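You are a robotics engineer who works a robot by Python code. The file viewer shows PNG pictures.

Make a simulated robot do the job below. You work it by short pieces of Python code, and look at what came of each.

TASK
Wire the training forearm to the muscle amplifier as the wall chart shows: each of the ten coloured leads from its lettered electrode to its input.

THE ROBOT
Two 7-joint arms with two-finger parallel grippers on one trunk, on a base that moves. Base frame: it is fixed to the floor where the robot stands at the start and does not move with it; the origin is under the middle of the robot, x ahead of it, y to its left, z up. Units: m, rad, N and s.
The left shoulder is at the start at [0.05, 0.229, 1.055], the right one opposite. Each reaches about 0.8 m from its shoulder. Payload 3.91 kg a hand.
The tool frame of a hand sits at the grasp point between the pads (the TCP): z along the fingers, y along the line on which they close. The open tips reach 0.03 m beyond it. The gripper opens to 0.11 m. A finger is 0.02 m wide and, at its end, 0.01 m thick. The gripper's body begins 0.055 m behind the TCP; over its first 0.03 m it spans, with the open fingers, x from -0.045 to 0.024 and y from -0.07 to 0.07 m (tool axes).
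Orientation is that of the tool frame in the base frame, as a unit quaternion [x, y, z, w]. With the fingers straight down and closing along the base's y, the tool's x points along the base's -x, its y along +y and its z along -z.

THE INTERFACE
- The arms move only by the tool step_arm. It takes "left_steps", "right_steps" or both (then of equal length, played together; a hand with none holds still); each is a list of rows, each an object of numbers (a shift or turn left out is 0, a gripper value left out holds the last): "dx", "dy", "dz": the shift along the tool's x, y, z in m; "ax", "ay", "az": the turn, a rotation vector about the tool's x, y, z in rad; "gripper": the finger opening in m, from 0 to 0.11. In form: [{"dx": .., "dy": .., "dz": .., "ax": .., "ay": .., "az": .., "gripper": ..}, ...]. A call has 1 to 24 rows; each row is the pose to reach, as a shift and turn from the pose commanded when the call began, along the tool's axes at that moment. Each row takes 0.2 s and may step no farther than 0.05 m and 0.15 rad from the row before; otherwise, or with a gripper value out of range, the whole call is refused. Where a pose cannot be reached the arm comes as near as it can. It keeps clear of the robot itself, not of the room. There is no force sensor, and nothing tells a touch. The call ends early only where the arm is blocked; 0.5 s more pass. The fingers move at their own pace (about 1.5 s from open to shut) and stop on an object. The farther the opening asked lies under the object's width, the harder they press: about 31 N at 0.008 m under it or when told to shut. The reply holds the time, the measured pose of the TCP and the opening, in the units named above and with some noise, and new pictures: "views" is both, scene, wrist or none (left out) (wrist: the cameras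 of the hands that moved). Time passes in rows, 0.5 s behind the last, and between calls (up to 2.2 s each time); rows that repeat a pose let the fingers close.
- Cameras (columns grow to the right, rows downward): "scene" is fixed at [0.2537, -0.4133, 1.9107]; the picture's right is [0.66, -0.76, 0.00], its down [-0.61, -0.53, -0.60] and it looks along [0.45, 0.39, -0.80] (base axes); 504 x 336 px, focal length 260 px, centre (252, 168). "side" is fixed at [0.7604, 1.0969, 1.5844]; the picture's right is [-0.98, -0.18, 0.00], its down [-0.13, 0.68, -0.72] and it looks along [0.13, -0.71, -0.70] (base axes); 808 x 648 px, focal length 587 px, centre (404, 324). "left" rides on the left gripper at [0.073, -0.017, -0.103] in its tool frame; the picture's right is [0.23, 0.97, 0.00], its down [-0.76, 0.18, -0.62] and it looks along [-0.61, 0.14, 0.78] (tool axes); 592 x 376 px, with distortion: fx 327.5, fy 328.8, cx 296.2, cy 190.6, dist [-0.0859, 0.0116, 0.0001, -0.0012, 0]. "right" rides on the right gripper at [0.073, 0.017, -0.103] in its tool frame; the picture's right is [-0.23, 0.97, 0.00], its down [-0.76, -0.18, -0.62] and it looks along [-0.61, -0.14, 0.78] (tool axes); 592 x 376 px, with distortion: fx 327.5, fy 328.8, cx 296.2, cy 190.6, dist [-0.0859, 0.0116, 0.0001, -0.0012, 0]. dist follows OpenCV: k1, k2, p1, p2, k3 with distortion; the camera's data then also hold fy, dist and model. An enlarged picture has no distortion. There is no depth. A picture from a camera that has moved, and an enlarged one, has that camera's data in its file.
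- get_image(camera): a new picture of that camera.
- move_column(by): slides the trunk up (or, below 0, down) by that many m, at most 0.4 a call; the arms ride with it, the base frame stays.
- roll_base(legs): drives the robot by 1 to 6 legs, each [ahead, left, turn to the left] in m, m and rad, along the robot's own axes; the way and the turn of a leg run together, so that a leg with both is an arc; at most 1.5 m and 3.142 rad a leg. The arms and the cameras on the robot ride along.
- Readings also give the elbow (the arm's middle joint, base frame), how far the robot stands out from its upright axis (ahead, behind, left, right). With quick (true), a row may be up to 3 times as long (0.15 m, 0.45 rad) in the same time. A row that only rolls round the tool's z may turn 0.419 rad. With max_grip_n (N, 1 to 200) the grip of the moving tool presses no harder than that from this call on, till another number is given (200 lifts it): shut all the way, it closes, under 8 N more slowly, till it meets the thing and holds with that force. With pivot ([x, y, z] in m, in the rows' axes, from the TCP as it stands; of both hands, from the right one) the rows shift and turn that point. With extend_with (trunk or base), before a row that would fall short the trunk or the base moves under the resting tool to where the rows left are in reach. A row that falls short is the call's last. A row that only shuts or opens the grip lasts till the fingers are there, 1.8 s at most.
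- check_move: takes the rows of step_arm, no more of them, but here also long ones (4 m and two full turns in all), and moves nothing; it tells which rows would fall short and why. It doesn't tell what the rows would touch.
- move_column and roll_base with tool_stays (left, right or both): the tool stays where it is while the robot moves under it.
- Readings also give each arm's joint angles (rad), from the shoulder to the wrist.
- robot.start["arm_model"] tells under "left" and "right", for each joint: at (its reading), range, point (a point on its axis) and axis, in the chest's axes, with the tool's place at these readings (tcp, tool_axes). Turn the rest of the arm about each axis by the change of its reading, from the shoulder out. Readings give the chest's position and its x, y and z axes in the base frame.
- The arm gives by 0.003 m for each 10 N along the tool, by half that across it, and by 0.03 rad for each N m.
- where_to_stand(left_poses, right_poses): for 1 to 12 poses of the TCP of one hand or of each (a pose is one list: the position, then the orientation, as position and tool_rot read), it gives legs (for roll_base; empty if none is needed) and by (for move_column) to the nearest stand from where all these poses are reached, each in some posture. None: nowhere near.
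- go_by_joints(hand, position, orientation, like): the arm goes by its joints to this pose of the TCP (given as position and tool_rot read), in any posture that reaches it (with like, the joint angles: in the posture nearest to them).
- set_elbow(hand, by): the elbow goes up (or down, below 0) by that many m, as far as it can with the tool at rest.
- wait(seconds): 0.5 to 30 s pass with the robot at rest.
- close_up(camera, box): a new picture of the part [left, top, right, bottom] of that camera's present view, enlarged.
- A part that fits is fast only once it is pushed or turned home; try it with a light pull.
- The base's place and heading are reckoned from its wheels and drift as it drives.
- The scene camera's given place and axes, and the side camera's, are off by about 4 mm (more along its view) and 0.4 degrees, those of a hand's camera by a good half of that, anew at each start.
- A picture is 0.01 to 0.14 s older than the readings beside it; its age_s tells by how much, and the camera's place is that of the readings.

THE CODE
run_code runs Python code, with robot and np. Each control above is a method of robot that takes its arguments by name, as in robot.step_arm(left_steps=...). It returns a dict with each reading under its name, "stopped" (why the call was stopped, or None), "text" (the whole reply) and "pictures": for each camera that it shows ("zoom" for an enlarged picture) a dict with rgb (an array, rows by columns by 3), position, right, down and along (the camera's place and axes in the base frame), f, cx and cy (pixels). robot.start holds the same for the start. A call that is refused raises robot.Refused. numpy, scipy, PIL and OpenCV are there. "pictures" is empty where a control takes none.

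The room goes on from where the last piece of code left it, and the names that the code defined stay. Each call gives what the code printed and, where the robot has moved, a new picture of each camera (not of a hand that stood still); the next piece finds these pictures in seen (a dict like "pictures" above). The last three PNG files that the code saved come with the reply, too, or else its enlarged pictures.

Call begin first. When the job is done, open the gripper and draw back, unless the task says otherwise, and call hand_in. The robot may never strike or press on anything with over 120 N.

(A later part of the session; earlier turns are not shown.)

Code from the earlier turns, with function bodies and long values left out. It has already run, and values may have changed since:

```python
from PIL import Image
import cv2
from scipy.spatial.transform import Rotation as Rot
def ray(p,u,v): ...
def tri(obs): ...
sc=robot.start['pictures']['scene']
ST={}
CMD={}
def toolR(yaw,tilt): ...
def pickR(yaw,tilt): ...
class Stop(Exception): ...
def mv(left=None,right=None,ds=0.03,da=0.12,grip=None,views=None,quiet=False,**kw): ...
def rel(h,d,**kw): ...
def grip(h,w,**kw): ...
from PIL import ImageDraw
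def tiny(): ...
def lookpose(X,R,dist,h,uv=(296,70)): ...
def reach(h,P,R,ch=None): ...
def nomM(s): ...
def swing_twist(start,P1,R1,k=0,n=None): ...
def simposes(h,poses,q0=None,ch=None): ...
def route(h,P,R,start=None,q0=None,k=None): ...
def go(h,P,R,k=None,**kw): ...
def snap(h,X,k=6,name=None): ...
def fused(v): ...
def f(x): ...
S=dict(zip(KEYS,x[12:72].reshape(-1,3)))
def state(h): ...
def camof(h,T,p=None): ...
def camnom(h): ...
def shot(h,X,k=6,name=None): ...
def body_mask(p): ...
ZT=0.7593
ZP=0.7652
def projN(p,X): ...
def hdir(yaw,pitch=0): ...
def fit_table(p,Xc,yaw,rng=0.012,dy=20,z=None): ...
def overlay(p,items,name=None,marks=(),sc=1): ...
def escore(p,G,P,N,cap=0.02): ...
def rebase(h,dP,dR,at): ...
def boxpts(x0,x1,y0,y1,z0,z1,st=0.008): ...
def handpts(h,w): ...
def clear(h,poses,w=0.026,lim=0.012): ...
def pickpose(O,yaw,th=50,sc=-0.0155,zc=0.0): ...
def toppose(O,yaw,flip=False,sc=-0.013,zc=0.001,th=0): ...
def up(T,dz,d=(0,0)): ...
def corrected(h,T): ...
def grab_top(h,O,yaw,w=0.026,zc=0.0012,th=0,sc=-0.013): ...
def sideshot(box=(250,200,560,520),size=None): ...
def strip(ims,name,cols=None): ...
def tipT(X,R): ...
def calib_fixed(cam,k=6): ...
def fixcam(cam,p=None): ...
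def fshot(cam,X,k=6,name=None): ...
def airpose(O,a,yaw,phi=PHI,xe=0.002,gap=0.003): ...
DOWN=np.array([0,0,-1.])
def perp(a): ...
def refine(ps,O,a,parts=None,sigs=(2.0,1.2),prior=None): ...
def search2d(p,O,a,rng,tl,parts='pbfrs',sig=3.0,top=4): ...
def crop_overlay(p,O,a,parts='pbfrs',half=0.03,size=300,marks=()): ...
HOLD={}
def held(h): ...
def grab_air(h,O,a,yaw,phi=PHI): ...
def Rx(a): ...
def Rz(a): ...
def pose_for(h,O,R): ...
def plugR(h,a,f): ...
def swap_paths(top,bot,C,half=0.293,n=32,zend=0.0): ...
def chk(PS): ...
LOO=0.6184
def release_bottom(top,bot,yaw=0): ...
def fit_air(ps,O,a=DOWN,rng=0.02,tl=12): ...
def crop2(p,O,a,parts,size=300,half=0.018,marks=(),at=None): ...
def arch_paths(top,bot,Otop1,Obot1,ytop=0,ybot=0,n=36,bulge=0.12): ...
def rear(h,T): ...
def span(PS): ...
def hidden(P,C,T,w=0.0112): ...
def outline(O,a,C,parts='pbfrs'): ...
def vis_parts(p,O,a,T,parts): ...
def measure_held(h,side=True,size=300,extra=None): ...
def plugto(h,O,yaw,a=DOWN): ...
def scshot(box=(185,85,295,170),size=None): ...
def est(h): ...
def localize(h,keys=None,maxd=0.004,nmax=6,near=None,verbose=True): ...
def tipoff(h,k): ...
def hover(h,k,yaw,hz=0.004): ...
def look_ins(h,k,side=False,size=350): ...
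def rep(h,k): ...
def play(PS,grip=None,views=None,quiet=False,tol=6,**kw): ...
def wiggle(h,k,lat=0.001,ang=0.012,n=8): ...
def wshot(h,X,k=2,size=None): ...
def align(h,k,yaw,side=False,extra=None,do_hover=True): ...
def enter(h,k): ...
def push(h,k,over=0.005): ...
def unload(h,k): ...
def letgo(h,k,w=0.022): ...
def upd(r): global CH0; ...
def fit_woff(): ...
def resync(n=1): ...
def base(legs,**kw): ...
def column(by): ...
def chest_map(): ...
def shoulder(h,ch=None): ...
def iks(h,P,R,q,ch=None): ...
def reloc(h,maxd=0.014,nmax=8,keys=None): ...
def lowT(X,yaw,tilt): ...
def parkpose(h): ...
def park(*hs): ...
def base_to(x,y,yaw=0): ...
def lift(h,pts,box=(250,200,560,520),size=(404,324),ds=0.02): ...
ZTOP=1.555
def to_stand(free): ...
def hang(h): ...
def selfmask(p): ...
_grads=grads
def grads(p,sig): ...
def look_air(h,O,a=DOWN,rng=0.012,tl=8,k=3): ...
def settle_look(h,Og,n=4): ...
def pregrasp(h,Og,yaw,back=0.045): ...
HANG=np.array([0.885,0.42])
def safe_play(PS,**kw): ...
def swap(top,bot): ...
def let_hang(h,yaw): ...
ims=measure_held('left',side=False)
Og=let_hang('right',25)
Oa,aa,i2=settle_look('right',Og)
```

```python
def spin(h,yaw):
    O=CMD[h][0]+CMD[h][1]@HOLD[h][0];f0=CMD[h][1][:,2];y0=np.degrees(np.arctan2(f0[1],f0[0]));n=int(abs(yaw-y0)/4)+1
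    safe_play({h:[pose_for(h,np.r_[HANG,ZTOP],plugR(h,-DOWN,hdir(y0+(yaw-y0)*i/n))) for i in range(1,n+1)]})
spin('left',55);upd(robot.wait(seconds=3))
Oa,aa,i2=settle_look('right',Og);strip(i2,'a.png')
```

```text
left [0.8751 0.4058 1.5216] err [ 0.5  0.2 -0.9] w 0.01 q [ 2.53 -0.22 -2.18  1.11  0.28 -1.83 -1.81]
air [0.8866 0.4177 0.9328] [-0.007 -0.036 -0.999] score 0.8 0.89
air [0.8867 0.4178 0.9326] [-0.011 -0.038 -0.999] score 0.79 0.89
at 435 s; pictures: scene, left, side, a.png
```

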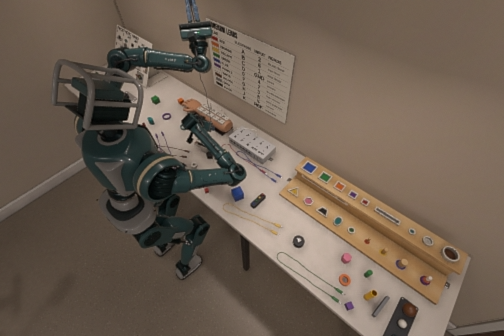

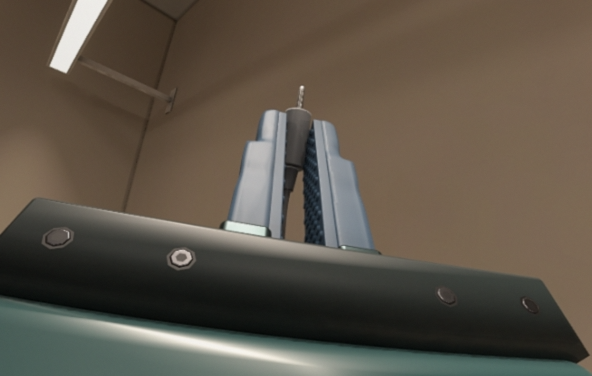

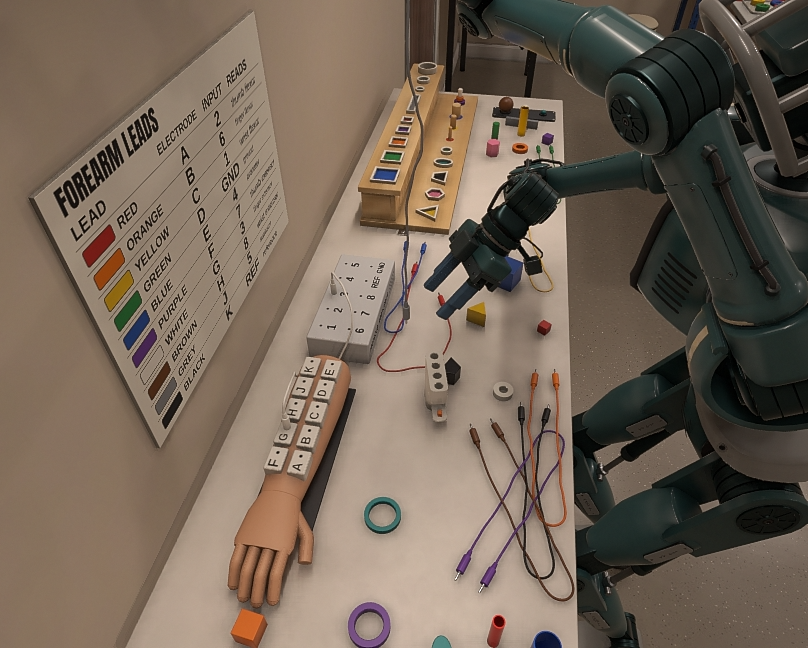

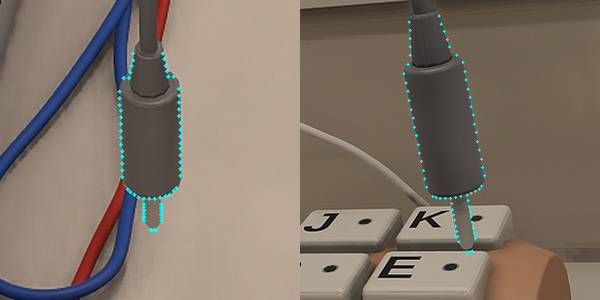

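```python
spin('left',0);upd(robot.wait(seconds=1));Oa,aa,i2=settle_look('right',Og)
grab_air('right',Oa,aa,25);ims=measure_held('right')
def lean(deg): return Rot.from_euler('y',deg,degrees=True).as_matrix()@DOWN   # pin toward the robot for deg>0
def arch_paths(top,bot,Otop1,Obot1,ytop=0,ybot=0,ln=0,n=36,bulge=0.12):
    sg=1 if top=='right' else -1;PS={top:[],bot:[]};Otop1=np.array(Otop1,float);Obot1=np.array(Obot1,float)
    Ot=CMD[top][0]+CMD[top][1]@HOLD[top][0];Ob=CMD[bot][0]+CMD[bot][1]@HOLD[bot][0];Rb0=CMD[bot][1];Rb1=plugR(bot,lean(ln),hdir(ybot));rv=Rot.from_matrix(Rb1@Rb0.T).as_rotvec()
    for i in range(1,n+1):
        t=i/n;a=Rx(sg*180*t)@np.array([0,0,1.]);O=Ot+(Otop1-Ot)*t+np.array([0,-sg*bulge*np.sin(np.pi*t),0]);R=plugR(top,a,Rz(ytop*t*t)@[1,0,0])
        R=Rot.from_euler('y',ln*max(0,2*t-1),degrees=True).as_matrix()@R;tb=min(1,2.5*t)
        PS[top].append(pose_for(top,O,R));PS[bot].append(pose_for(bot,Ob+(Obot1-Ob)*t,Rot.from_rotvec(rv*tb).as_matrix()@Rb0))
    return PS
print(lean(30))
PS=arch_paths('left','right',[0.97,0.56,1.06],[0.97,0.22,1.06],0,10,30);print(span(PS).round(2)[::4],[max(reach(h,*p) for p in PS[h]) for h in PS])
safe_play(PS);upd(robot.wait(seconds=1));strip(ims+[scshot((160,40,320,170)),sideshot((220,100,500,400),(419,336))],'a.png')
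```

```text
left [0.8677 0.42   1.5216] err [-0.5 -0.4 -2.2] w 0.01 q [ 2.57  0.25 -1.97  1.68  0.01 -1.4  -1.18]
air [0.8867 0.4178 0.933 ] [-0.005 -0.033 -0.999] score 0.81 0.89
air [0.8866 0.4177 0.9327] [-0.008 -0.034 -0.999] score 0.8 0.89
clear {}
before closing [ 6.3  0.4 36.1] [0.64  0.001 0.768]
width 0.0109
right held [ 6.6  0.2 36.9] [ 0.624 -0.006  0.781] tip moved [ 0.5  0.3 -0.9] score 0.7 [34, 38]
[-0.5    0.    -0.866]
[0.53 0.48 0.43 0.4  0.38 0.37 0.35 0.34 0.34] [np.float64(0.521692424922289), np.float64(0.5223317508427614)]
left [0.9102 0.5766 1.3075] err [-0.  -0.9 -0.7] w 0.0101 q [ 2.51  0.2  -2.15  1.69  1.03 -1.94  0.3 ]
right [0.9305 0.3155 1.0336] err [-1.3 -0.9 -0. ] w 0.0109 q [ 1.42  0.39 -1.07  1.47  1.32 -1.82  0.82]
left [0.9717 0.56   1.0975] err [-0.4  0.8 -0.9] w 0.0101 q [ 1.99  0.46 -1.78  1.23  1.82 -1.57  0.75]
right [0.9714 0.2162 1.0973] err [-1.1 -0.7  0.2] w 0.0109 q [ 1.63  0.52 -1.14  1.23  1.46 -1.83  0.53]
at 452 s; pictures: scene, right, left, side
```

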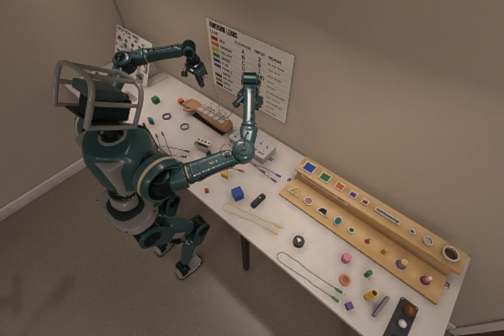

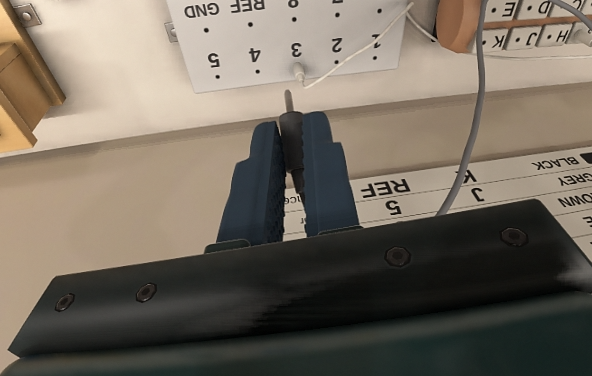

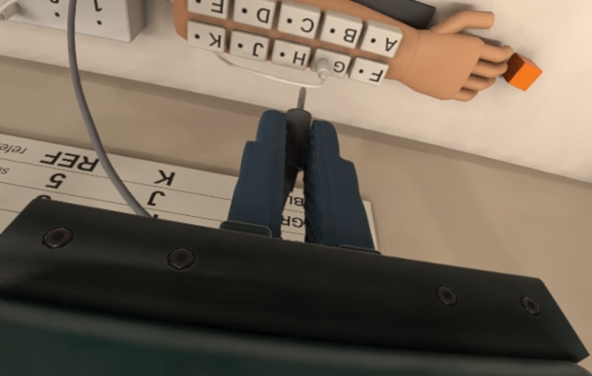

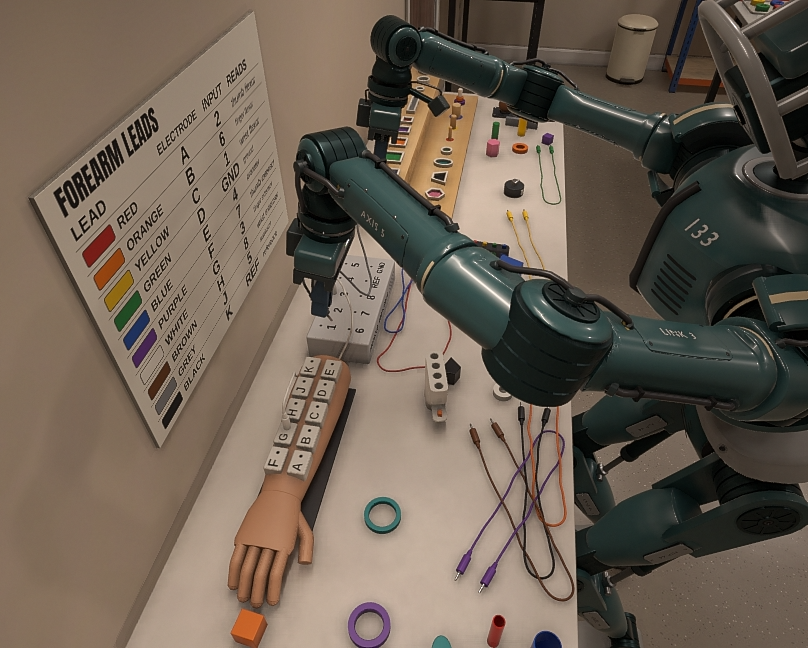

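```python
print('chart',tri([(fixcam('side'),31,197),(sc,206,17)]),tri([(fixcam('side'),160,447),(sc,214,86)]),tri([(fixcam('side'),289,228),(sc,286,124)]))
W=[(plugto('left',[1.04,0.45,1.10],-15,lean(25)),plugto('right',[1.04,0.18,1.10],15,lean(25))),(plugto('left',[1.13,0.45,1.09],-20,lean(8)),plugto('right',[1.13,0.18,1.09],15,lean(8))),(plugto('left',[1.135,0.45,0.97],-20,lean(6)),plugto('right',[1.135,0.18,0.97],15,lean(6))),(plugto('left',[1.135,0.45,0.91],-20,lean(3)),plugto('right',[1.135,0.18,0.90],15,lean(3)))]
print([(round(reach('left',*a),3),round(reach('right',*b),3),clear('left',[a],0.012),clear('right',[b],0.012)) for a,b in W])
mv(left=W[0][0],right=W[0][1],quiet=True);upd(robot.wait(seconds=1));tiny()
```

```text
chart (array([1.1801, 0.7039, 1.2997]), [0.0034, 0.0034]) (array([1.1764, 0.7011, 0.8901]), [0.0113, 0.0113]) (array([1.1845, 0.144 , 0.8858]), [0.0024, 0.0024])
[(np.float64(0.598), np.float64(0.586), {}, {}), (np.float64(0.616), np.float64(0.602), {}, {}), (np.float64(0.595), np.float64(0.58), {}, {}), (np.float64(0.585), np.float64(0.571), {}, {})]
Traceback (most recent call last):
  File "code71", line 4, in <module>
    mv(left=W[0][0],right=W[0][1],quiet=True);upd(robot.wait(seconds=1));tiny()
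    ~~^^^^^^^^^^^^^^^^^^^^^^^^^^^^^^^^^^^^^^^
  File "code9", line 47, in mv
    return play(PS,grip,views,quiet,**kw)
  File "code51", line 6, in play
    if m>0.598 and m>reach(h,*CMD[h])+0.001 and tol<10: raise Stop(f'{h} beyond reach {m:.3f}')
                                                        ^^^^^^^^^^^^^^^^^^^^^^^^^^^^^^^^^^^^^^^
Stop: left beyond reach 0.598
at 452 s; pictures: none, as the robot has not moved
```

```python
W=[(plugto('left',[1.03,0.47,1.08],-15,lean(18)),plugto('right',[1.03,0.18,1.08],15,lean(18))),(plugto('left',[1.135,0.46,1.05],-20,lean(-3)),plugto('right',[1.135,0.18,1.05],15,lean(0))),(plugto('left',[1.14,0.46,0.97],-20,lean(2)),plugto('right',[1.14,0.18,0.97],15,lean(5))),(plugto('left',[1.14,0.46,0.91],-20,lean(3)),plugto('right',[1.14,0.18,0.90],15,lean(5)))]
print([(round(reach('left',*a),3),round(reach('right',*b),3),clear('left',[a],0.012),clear('right',[b],0.012)) for a,b in W])
ims=[]
for a,b in W[:3]:
    mv(left=a,right=b,quiet=True,ds=0.02);upd(robot.wait(seconds=1));ims.append(scshot((190,70,300,170),(403,269)))
strip(ims,'a.png')
```

```text
[(np.float64(0.552), np.float64(0.542), {}, {}), (np.float64(0.571), np.float64(0.568), {}, {}), (np.float64(0.584), np.float64(0.582), {('tip', 'wall'): 10.1}, {('tip', 'wall'): 11.2}), (np.float64(0.588), np.float64(0.582), {('tip', 'wall'): 9.8}, {('tip', 'wall'): 11.2})]
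at 461 s; pictures: scene, right, left, side, a.png
```

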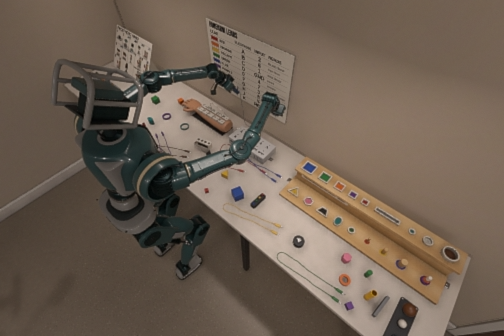

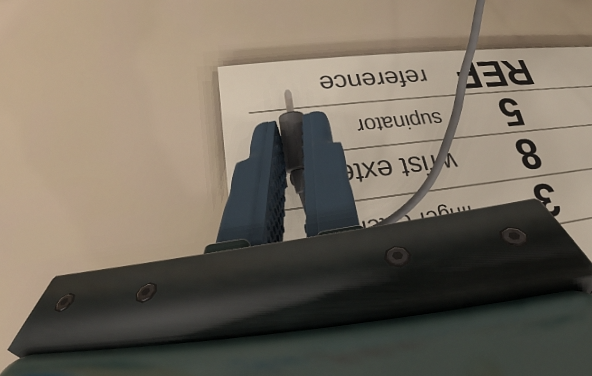

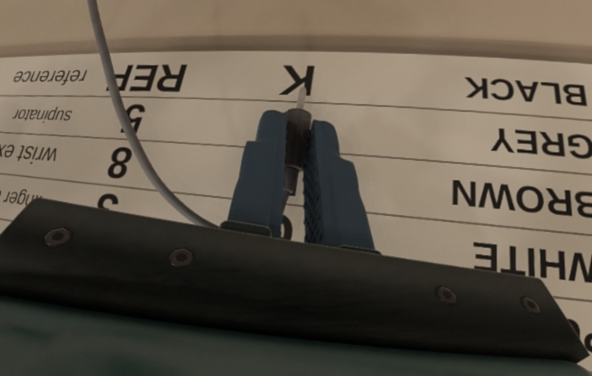

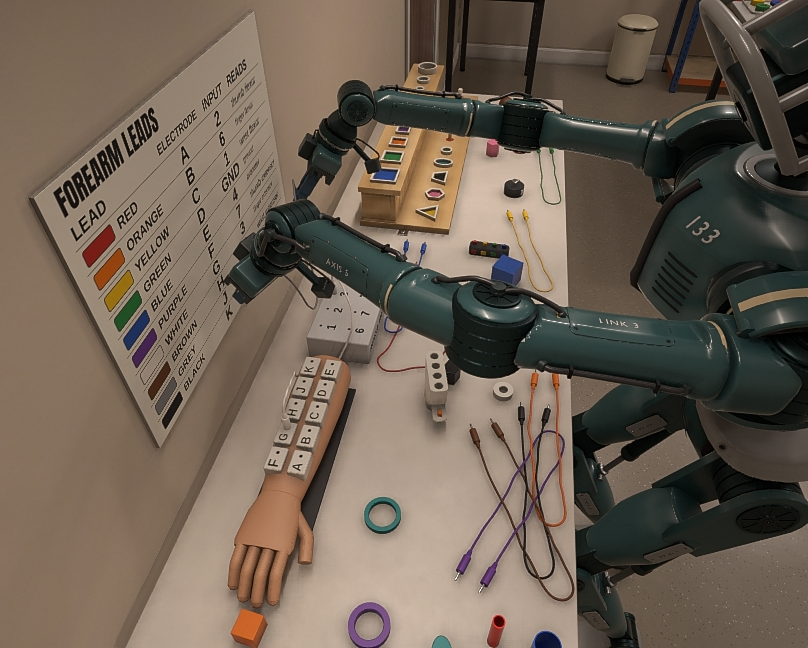

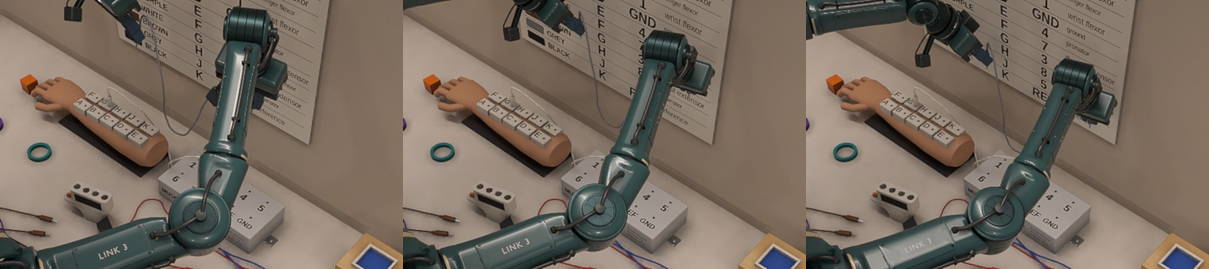

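```python
o,d=ray(fixcam('side'),314,308);print(o+d*(0.32-o[1])/d[1])
ims=[]
for z in(0.97,0.93,0.89):
    a,b=plugto('left',[1.152,0.46,z],-20,lean(0)),plugto('right',[1.152,0.18,z],15,lean(3));print(reach('left',*a),reach('right',*b))
    mv(left=a,right=b,quiet=True,ds=0.01);ims.append(sideshot((250,240,390,380),(404,324)))
strip(ims,'a.png')
```

```text
[1.0822 0.32   0.8335]
0.5879719852744425 0.5851828981605034
0.5883188738800276 0.5850531653305283
0.5909655344947342 0.5872475746893626
at 464 s; pictures: scene, right, left, side, a.png
```

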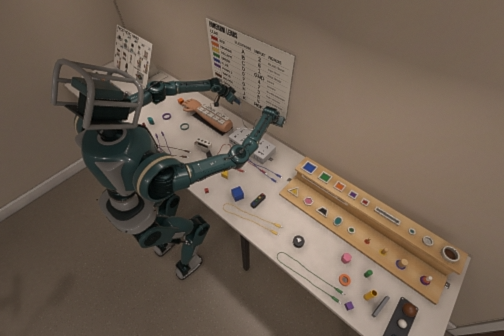

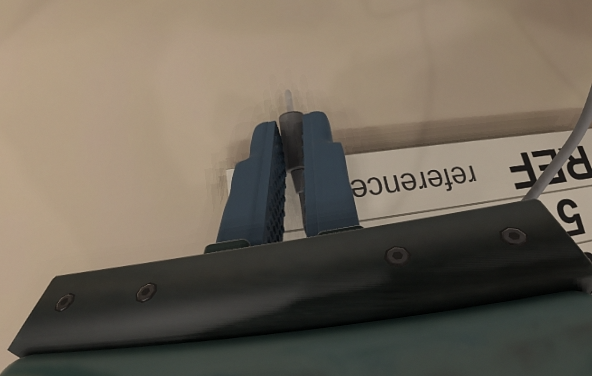

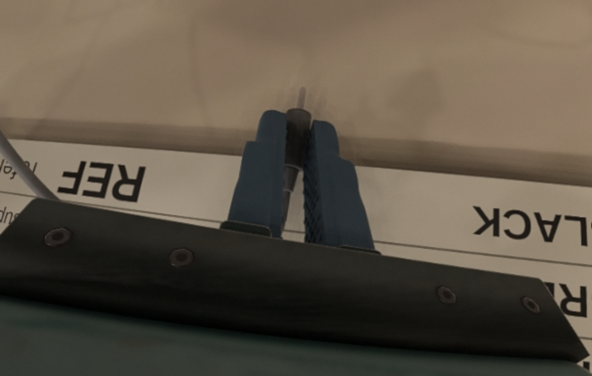

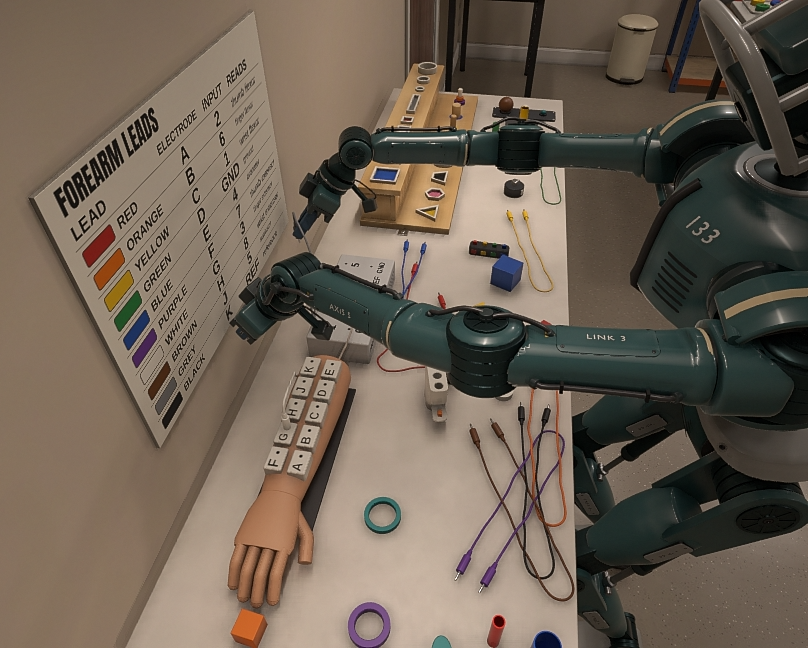

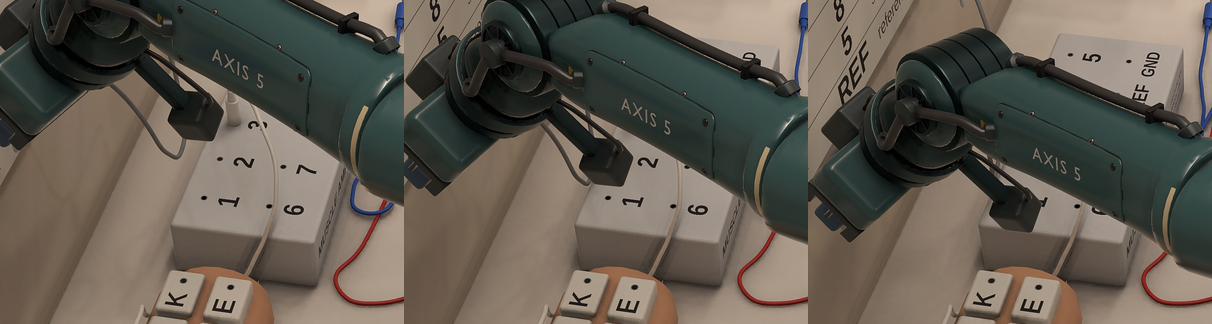

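```python
mv(left=plugto('left',[1.13,0.48,0.89],-15),right=plugto('right',[1.12,0.165,0.86],20),quiet=True,ds=0.015)
ims=align('right','5',20);ims+=enter('right','5');strip(ims,'a.png')
```

```text
clear {} 0.509
right loc ['5', '4', '2'] [ 0.2  0.1 -0.2 -0.3 -0.   0.2] res 0.4
right held [ 6.6  0.3 36.9] [0.618 0.003 0.786] tip moved [0.  0.3 0. ] score 0.7 [36]
off [0.3  0.43 3.36]
off [0.21 0.22 2.31]
entered [ 0.21 -0.   -2.54]
at 469 s; pictures: scene, right, left, side, a.png
```

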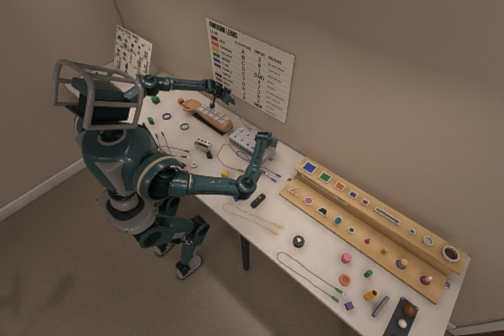

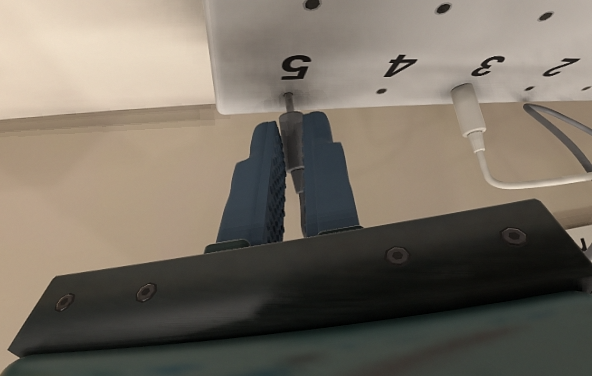

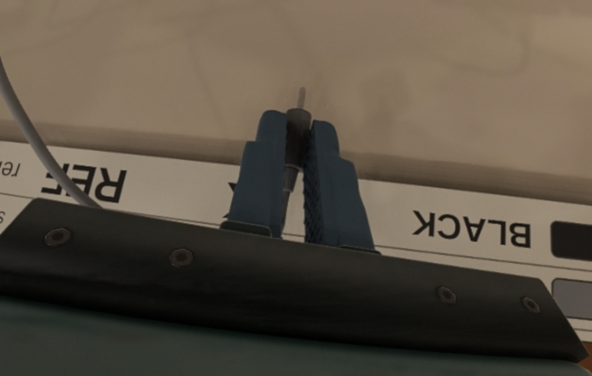

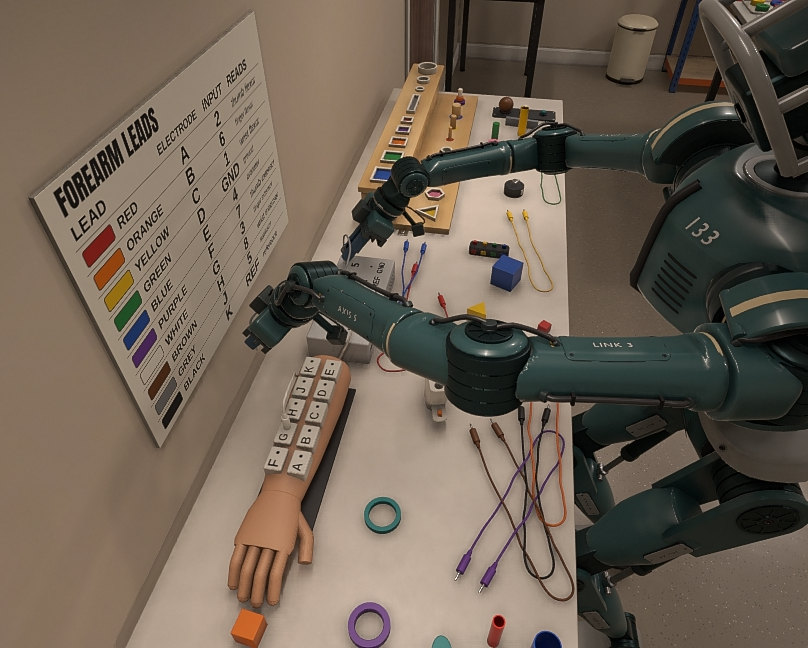

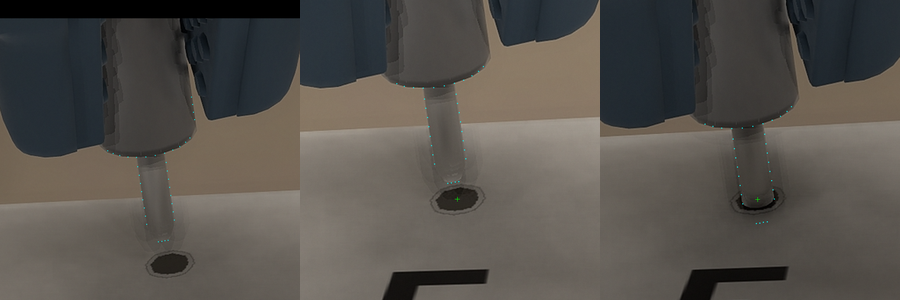

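```python
def finish(h,k):
    dz=push(h,k,0.0055)
    if dz>-13.6:raise Stop(f'{k} not seated {dz}')
    return unload(h,k)+letgo(h,k)
ims=finish('right','5')
go('right',*lookpose(np.array([1.06,0.42,0.84]),toolR(50,25),0.34,'right',(296,90)),grip={'right':0.11},quiet=True)
mv(left=[plugto('left',[1.11,0.50,0.935],-10),plugto('left',[1.042,0.51,0.935],0)],quiet=True,ds=0.015)
hover('left','J',0);localize('right',near=S['K'])
ims+=align('left','J',0,extra='right',do_hover=False);strip(ims,'a.png')
```

```text
push 0.0055 [  0.14   0.04 -14.3 ]
light pull [  0.05  -0.01 -14.23]
clear {} 0.483
right loc ['2'] [ 0.1 -0.2  0.1 -0.2 -0.2 -0.1] res 0.1
left loc ['J', 'D', 'K', 'H', 'C', 'B'] [-0.   0.   0.2  0.1 -0.4  0.9] res 0.5
left held [ 7.4  0.3 36.9] [0.64  0.003 0.769] tip moved [-0.   0.5  0.1] score 0.62 [35, 22]
off [ 0.37 -0.91  5.51]
off [-0.36 -0.23  2.36]
off [0.41 0.38 2.35]
at 487 s; pictures: scene, right, left, side, a.png
```

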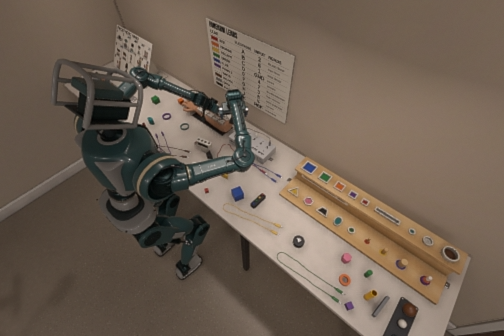

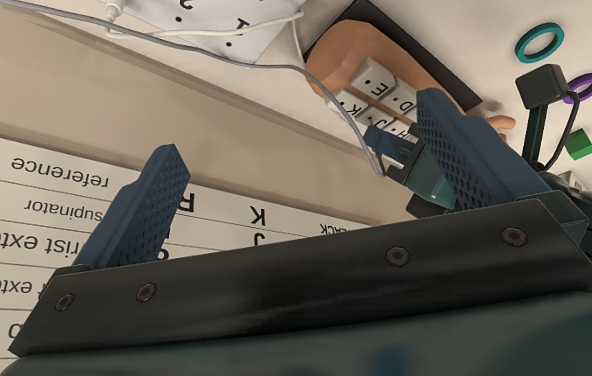

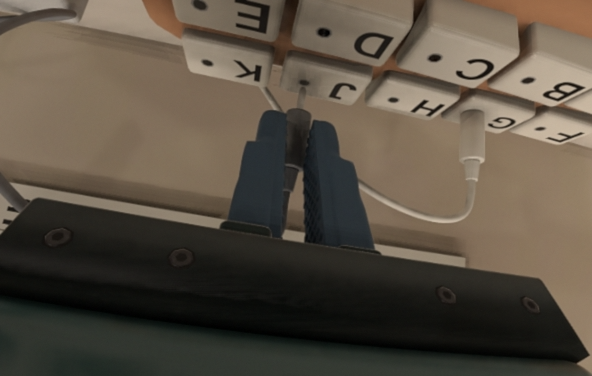

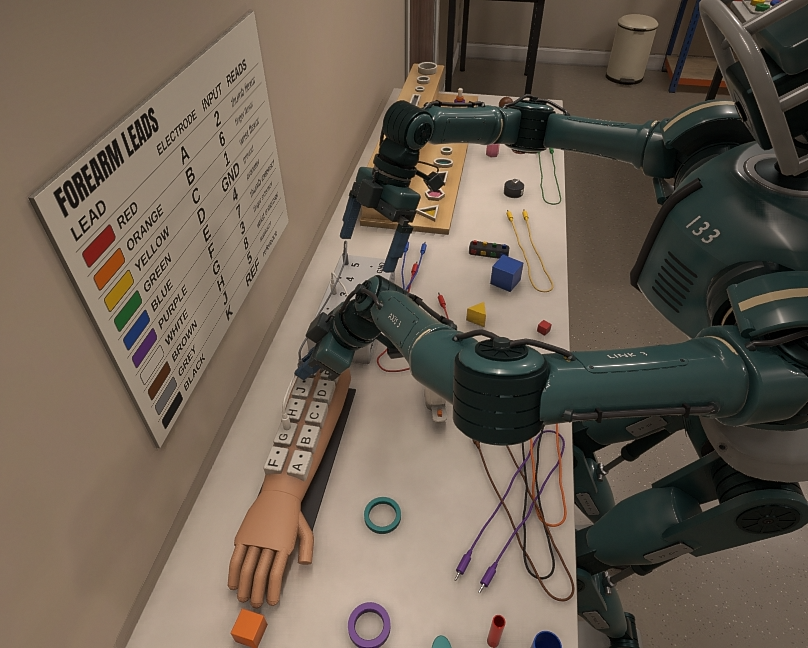

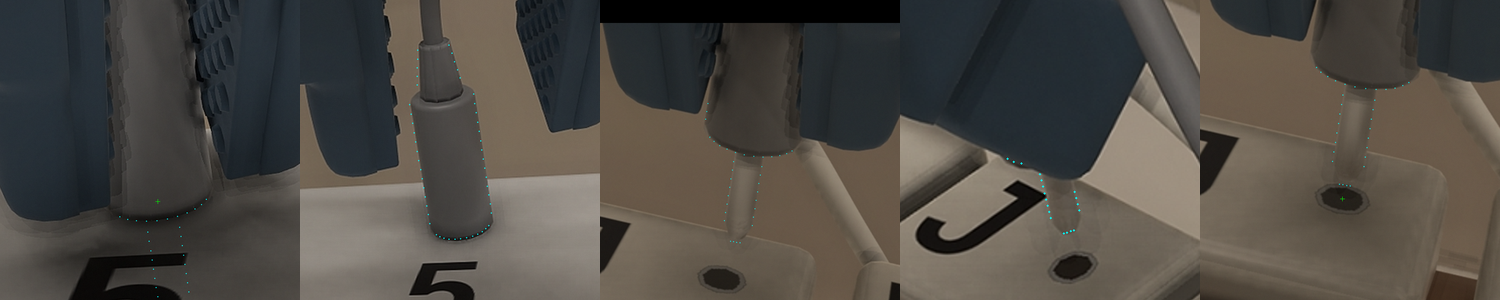

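```python
def align(h,k,yaw,side=False,extra=None,do_hover=True):
    if do_hover:hover(h,k,yaw)
    localize(h,near=S[k]);ex=shot(extra,S[k]+[0,0,0.015],6) if extra else None
    ims=measure_held(h,side=side,extra=ex);out=[]
    for it in range(4):
        d=tipoff(h,k);out.append(d.round(1).tolist())
        if (np.hypot(*d[:2])<0.45 and d[2]<3.5) or it==3:break
        rel(h,-np.array([d[0]*0.7,d[1]*0.7,d[2]-2.5])/1000,quiet=True);localize(h,near=S[k],verbose=False)
    print('off',out);return ims
def entered_ok(h,k):
    d=tipoff(h,k);return d[2]<-1.9
print(tipoff('left','J'));ims=enter('left','J')
if entered_ok('left','J'):
    ims+=finish('left','J');park('left')
    go('right',*lookpose(np.array([1.02,0.36,0.82]),toolR(0,5),0.42,'right',(296,100)),quiet=True)
    wshot('right',[1.02,0.36,0.82],1.6,(888,570)).save('b.png')
strip(ims,'a.png')
```

```text
[-0.3331 -0.0819  2.2723]
entered [ 0.08  0.06 -2.68]
push 0.0055 [  0.24   0.1  -14.72]
light pull [  0.2    0.13 -14.69]
at 503 s; pictures: scene, right, left, side, b.png, a.png
```

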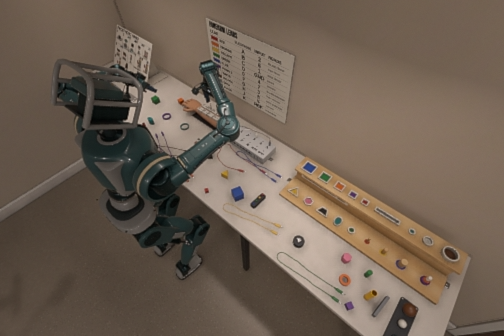

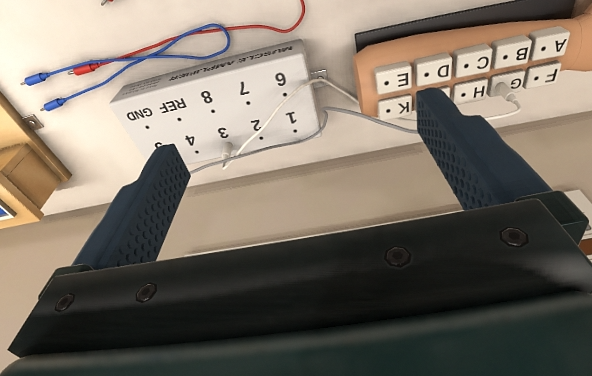

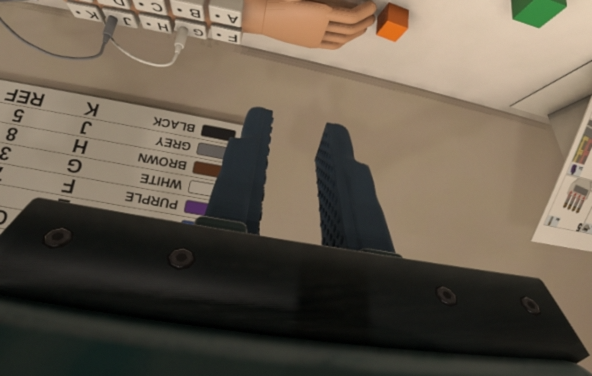

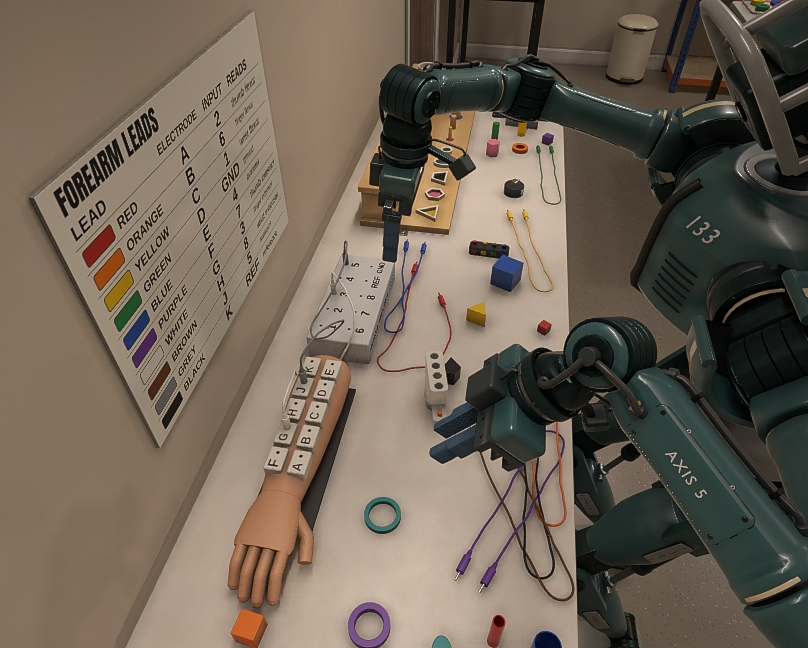

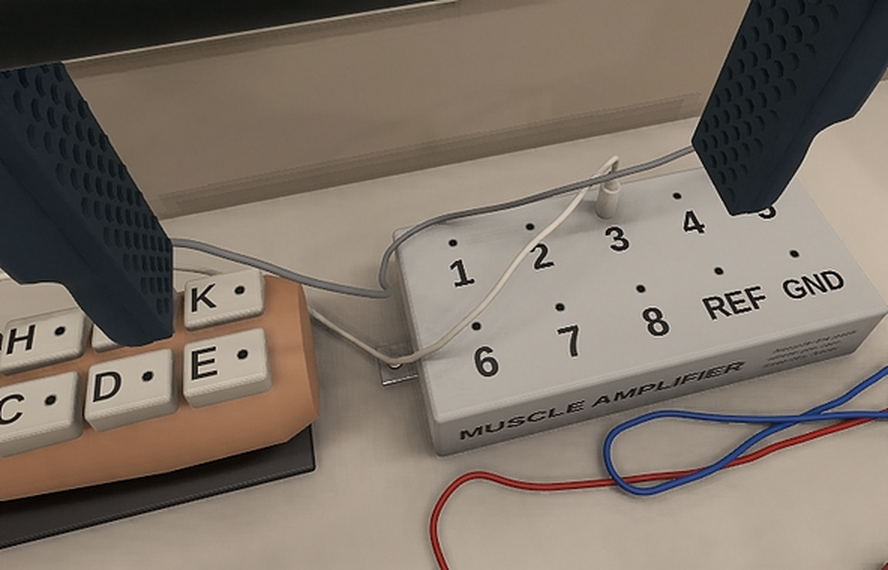

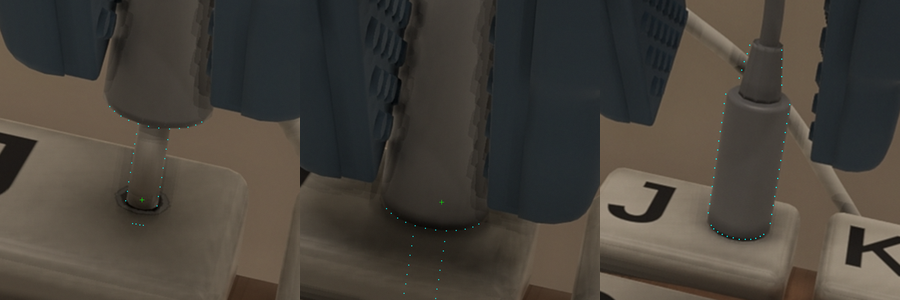

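```python
park('right');base_to(0.24,0.50)
go('right',*lookpose(np.array([0.665,0.59,ZP]),toolR(0,-15),0.33,'right',(296,110)),grip={'right':0.11});upd(robot.wait(seconds=0.5))
def topview(h,x0,x1,y0,y1,res=0.0004,k=3.5,z=ZT+0.003):
    "plan view: up is +x, left is +y"
    W,H=int((y1-y0)/res),int((x1-x0)/res);Y,X=np.meshgrid(y1-np.arange(W)*res,x1-np.arange(H)*res);Pw=np.stack([X,Y,np.full_like(X,z)],-1);out=np.zeros((H,W,3),np.uint8);todo=np.ones((H,W),bool)
    c=camnom(h) if h in CMD else fixcam(h);uv=projN(c,Pw);Wd,Hd=(592,376) if h in CMD else (808,648);todo&=(uv[...,0]>8)&(uv[...,0]<Wd-8)&(uv[...,1]>8)&(uv[...,1]<Hd-8)
    for it in range(14):
        if todo.sum()<300:break
        i=np.argwhere(todo);m=np.median(i,0);i=i[np.argmin(np.abs(i-m).sum(1))];p=shot(h,Pw[i[0],i[1]],k) if h in CMD else fshot(h,Pw[i[0],i[1]],k);u=projN(p,Pw).astype(np.float32)
        ok=todo&(u[...,0]>1)&(u[...,0]<p['rgb'].shape[1]-2)&(u[...,1]>1)&(u[...,1]<p['rgb'].shape[0]-2);out[ok]=cv2.remap(p['rgb'],u[...,0],u[...,1],cv2.INTER_LINEAR)[ok];todo&=~ok;todo[max(0,i[0]-5):i[0]+5,max(0,i[1]-5):i[1]+5]=False
    im=Image.fromarray(out);d=ImageDraw.Draw(im)
    for x in np.arange(np.ceil(x0*20)/20,x1,0.05):d.line([0,(x1-x)/res,8,(x1-x)/res],fill='cyan');d.text((10,(x1-x)/res-5),f'{x:.2f}',fill='cyan')
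    for y in np.arange(np.ceil(y0*20)/20,y1,0.05):d.line([(y1-y)/res,0,(y1-y)/res,8],fill='cyan');d.text(((y1-y)/res-10,10),f'{y:.2f}',fill='cyan')
    return im
topview('right',0.58,0.80,0.32,0.84,0.00036,2.5).save('a.png')
```

```text
base [0.2449, 0.4992, -0.007] [0.2445, 0.5003, 1.1333]
right [0.6549 0.6036 0.972 ] err [ 0.7 -0.3 -1.1] w 0.1096 q [ 1.51 -0.13 -1.41  1.15  1.7  -1.78  1.3 ]
at 513 s; pictures: scene, right, left, side, a.png
```

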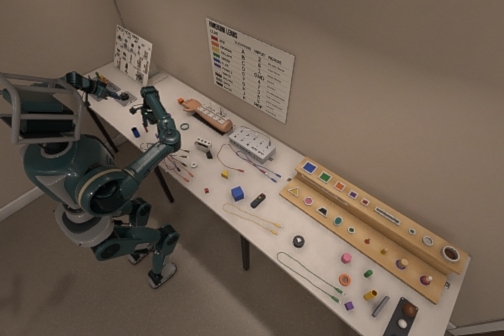

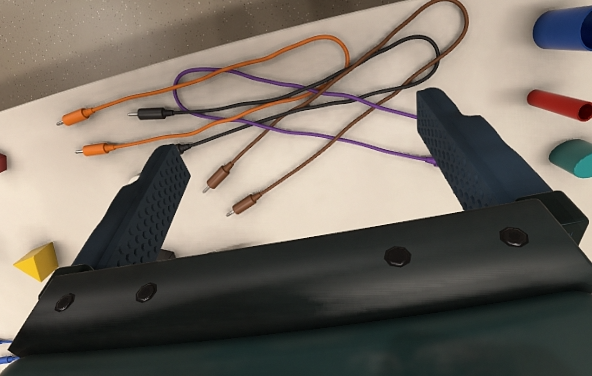

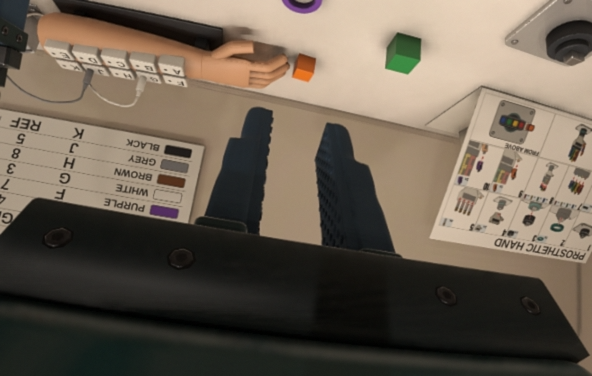

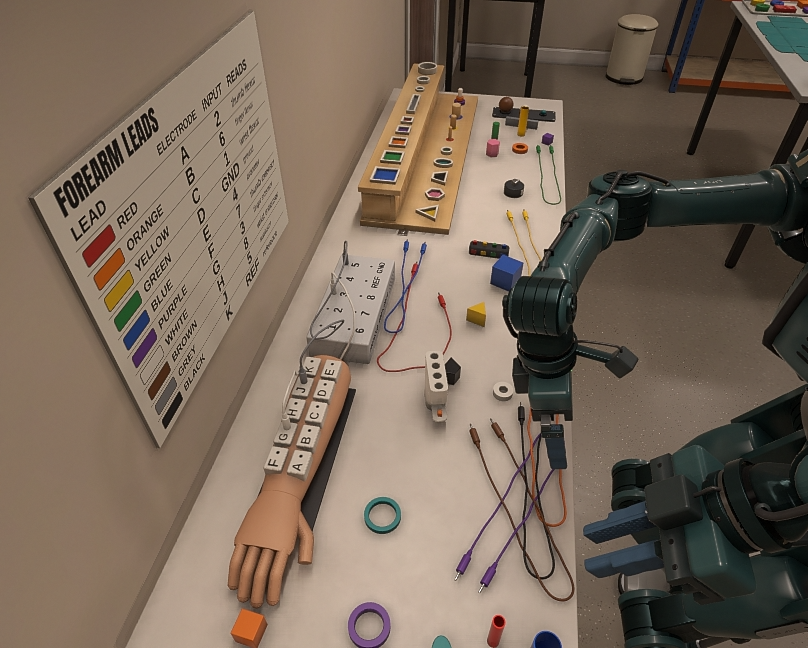

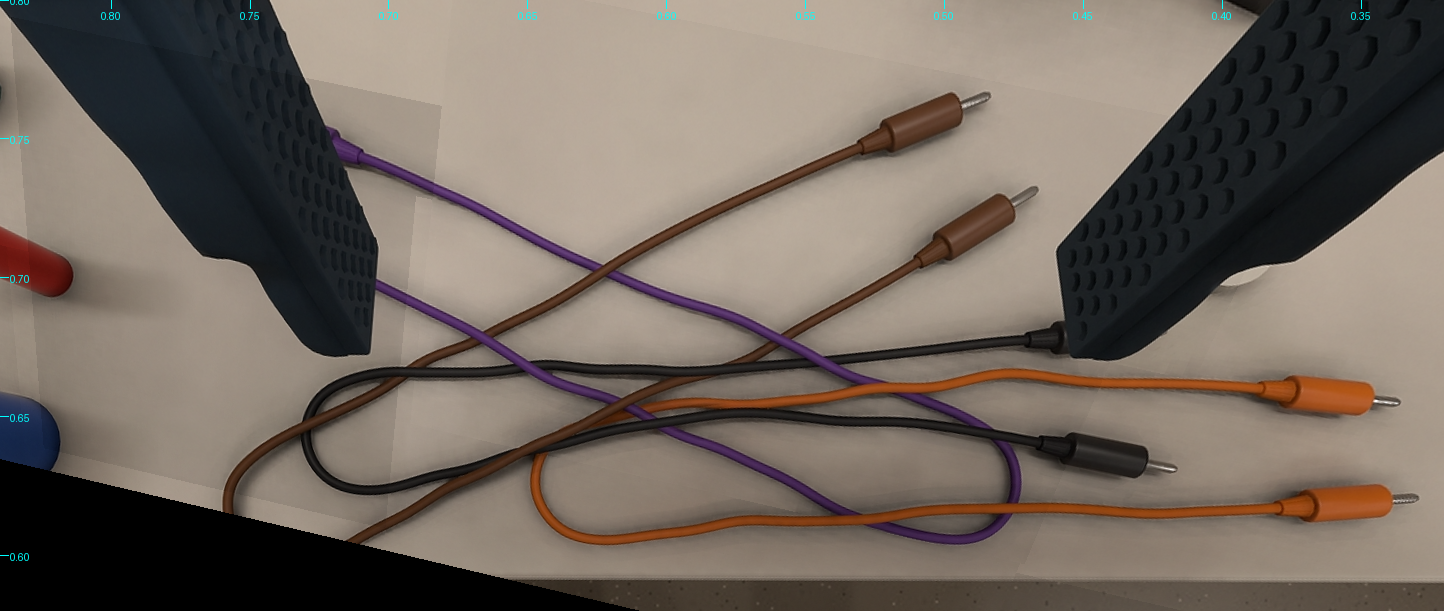

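```python
def approach_top(h,X,yaw,w=0.022,rng=0.012,dy=15):
    X=np.r_[X[:2],ZP];O=X+hdir(yaw)*0.013
    go(h,*up(toppose(O,yaw,True),0.09),grip={h:0.05},quiet=True);p=shot(h,X,3);p['mask']=selfmask(p);f=fit_table(p,X,yaw,rng,dy)
    go(h,*up(toppose(f[0],f[1],True),0.045),grip={h:0.04},quiet=True);X=f[0]-hdir(f[1])*0.013;p=shot(h,X+hdir(f[1])*0.003,3);p['mask']=selfmask(p);f=fit_table(p,X,f[1],0.004,5)
    print('plug',f[0].round(4),round(f[1],1),round(f[2],2),clear(h,[toppose(f[0],f[1],True)],w));return f,overlay(p,[(f[0],hdir(f[1]))])
park('right');base_to(0.15,0.58)
f,im=approach_top('right',np.array([0.619,0.353]),-87);im.save('a.png')
```

```text
base [0.1535, 0.5798, -0.013] [0.1527, 0.5793, 1.1377]
plug [0.6175 0.3454 0.7652] -87.6 0.77 {}
at 524 s; pictures: scene, right, left, side, a.png
```

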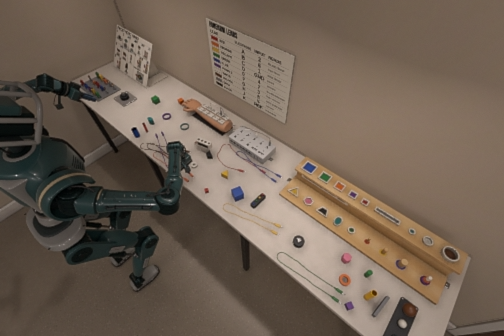

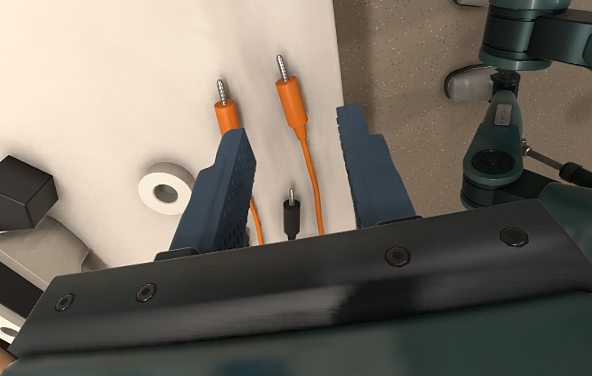

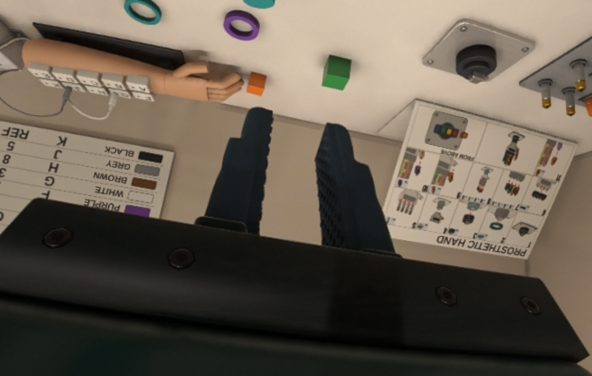

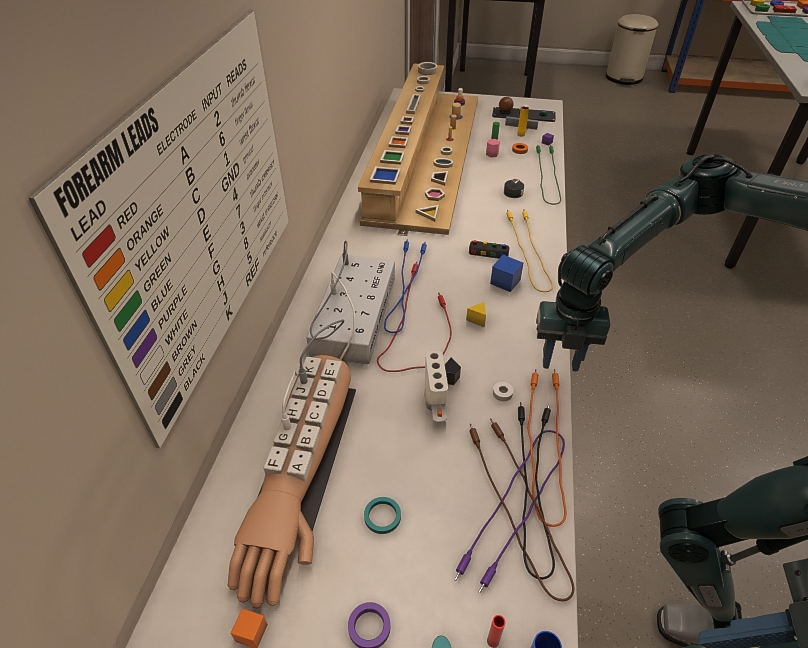

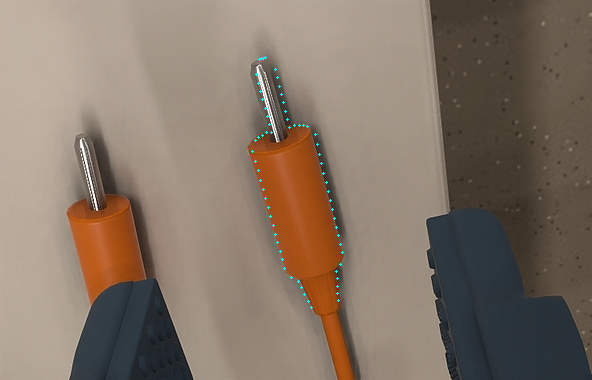

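```python
HOLD['right']=grab_top('right',f[0],f[1],w=0.024,zc=0.0012)
PB=(420,340,620,620)
ims=lift('right',[([0.622,0.38,0.82],pickR(-85,5)),([0.63,0.50,0.93],pickR(-55,35)),([0.635,0.62,1.04],pickR(-20,65)),([0.635,0.67,1.10],pickR(0,80))],PB,(485,389))
strip(ims[1:],'a.png')
```

```text
grabbed 0.0105 [ 0.8  0.4 -0.4]
at 533 s; pictures: scene, right, side, a.png
```

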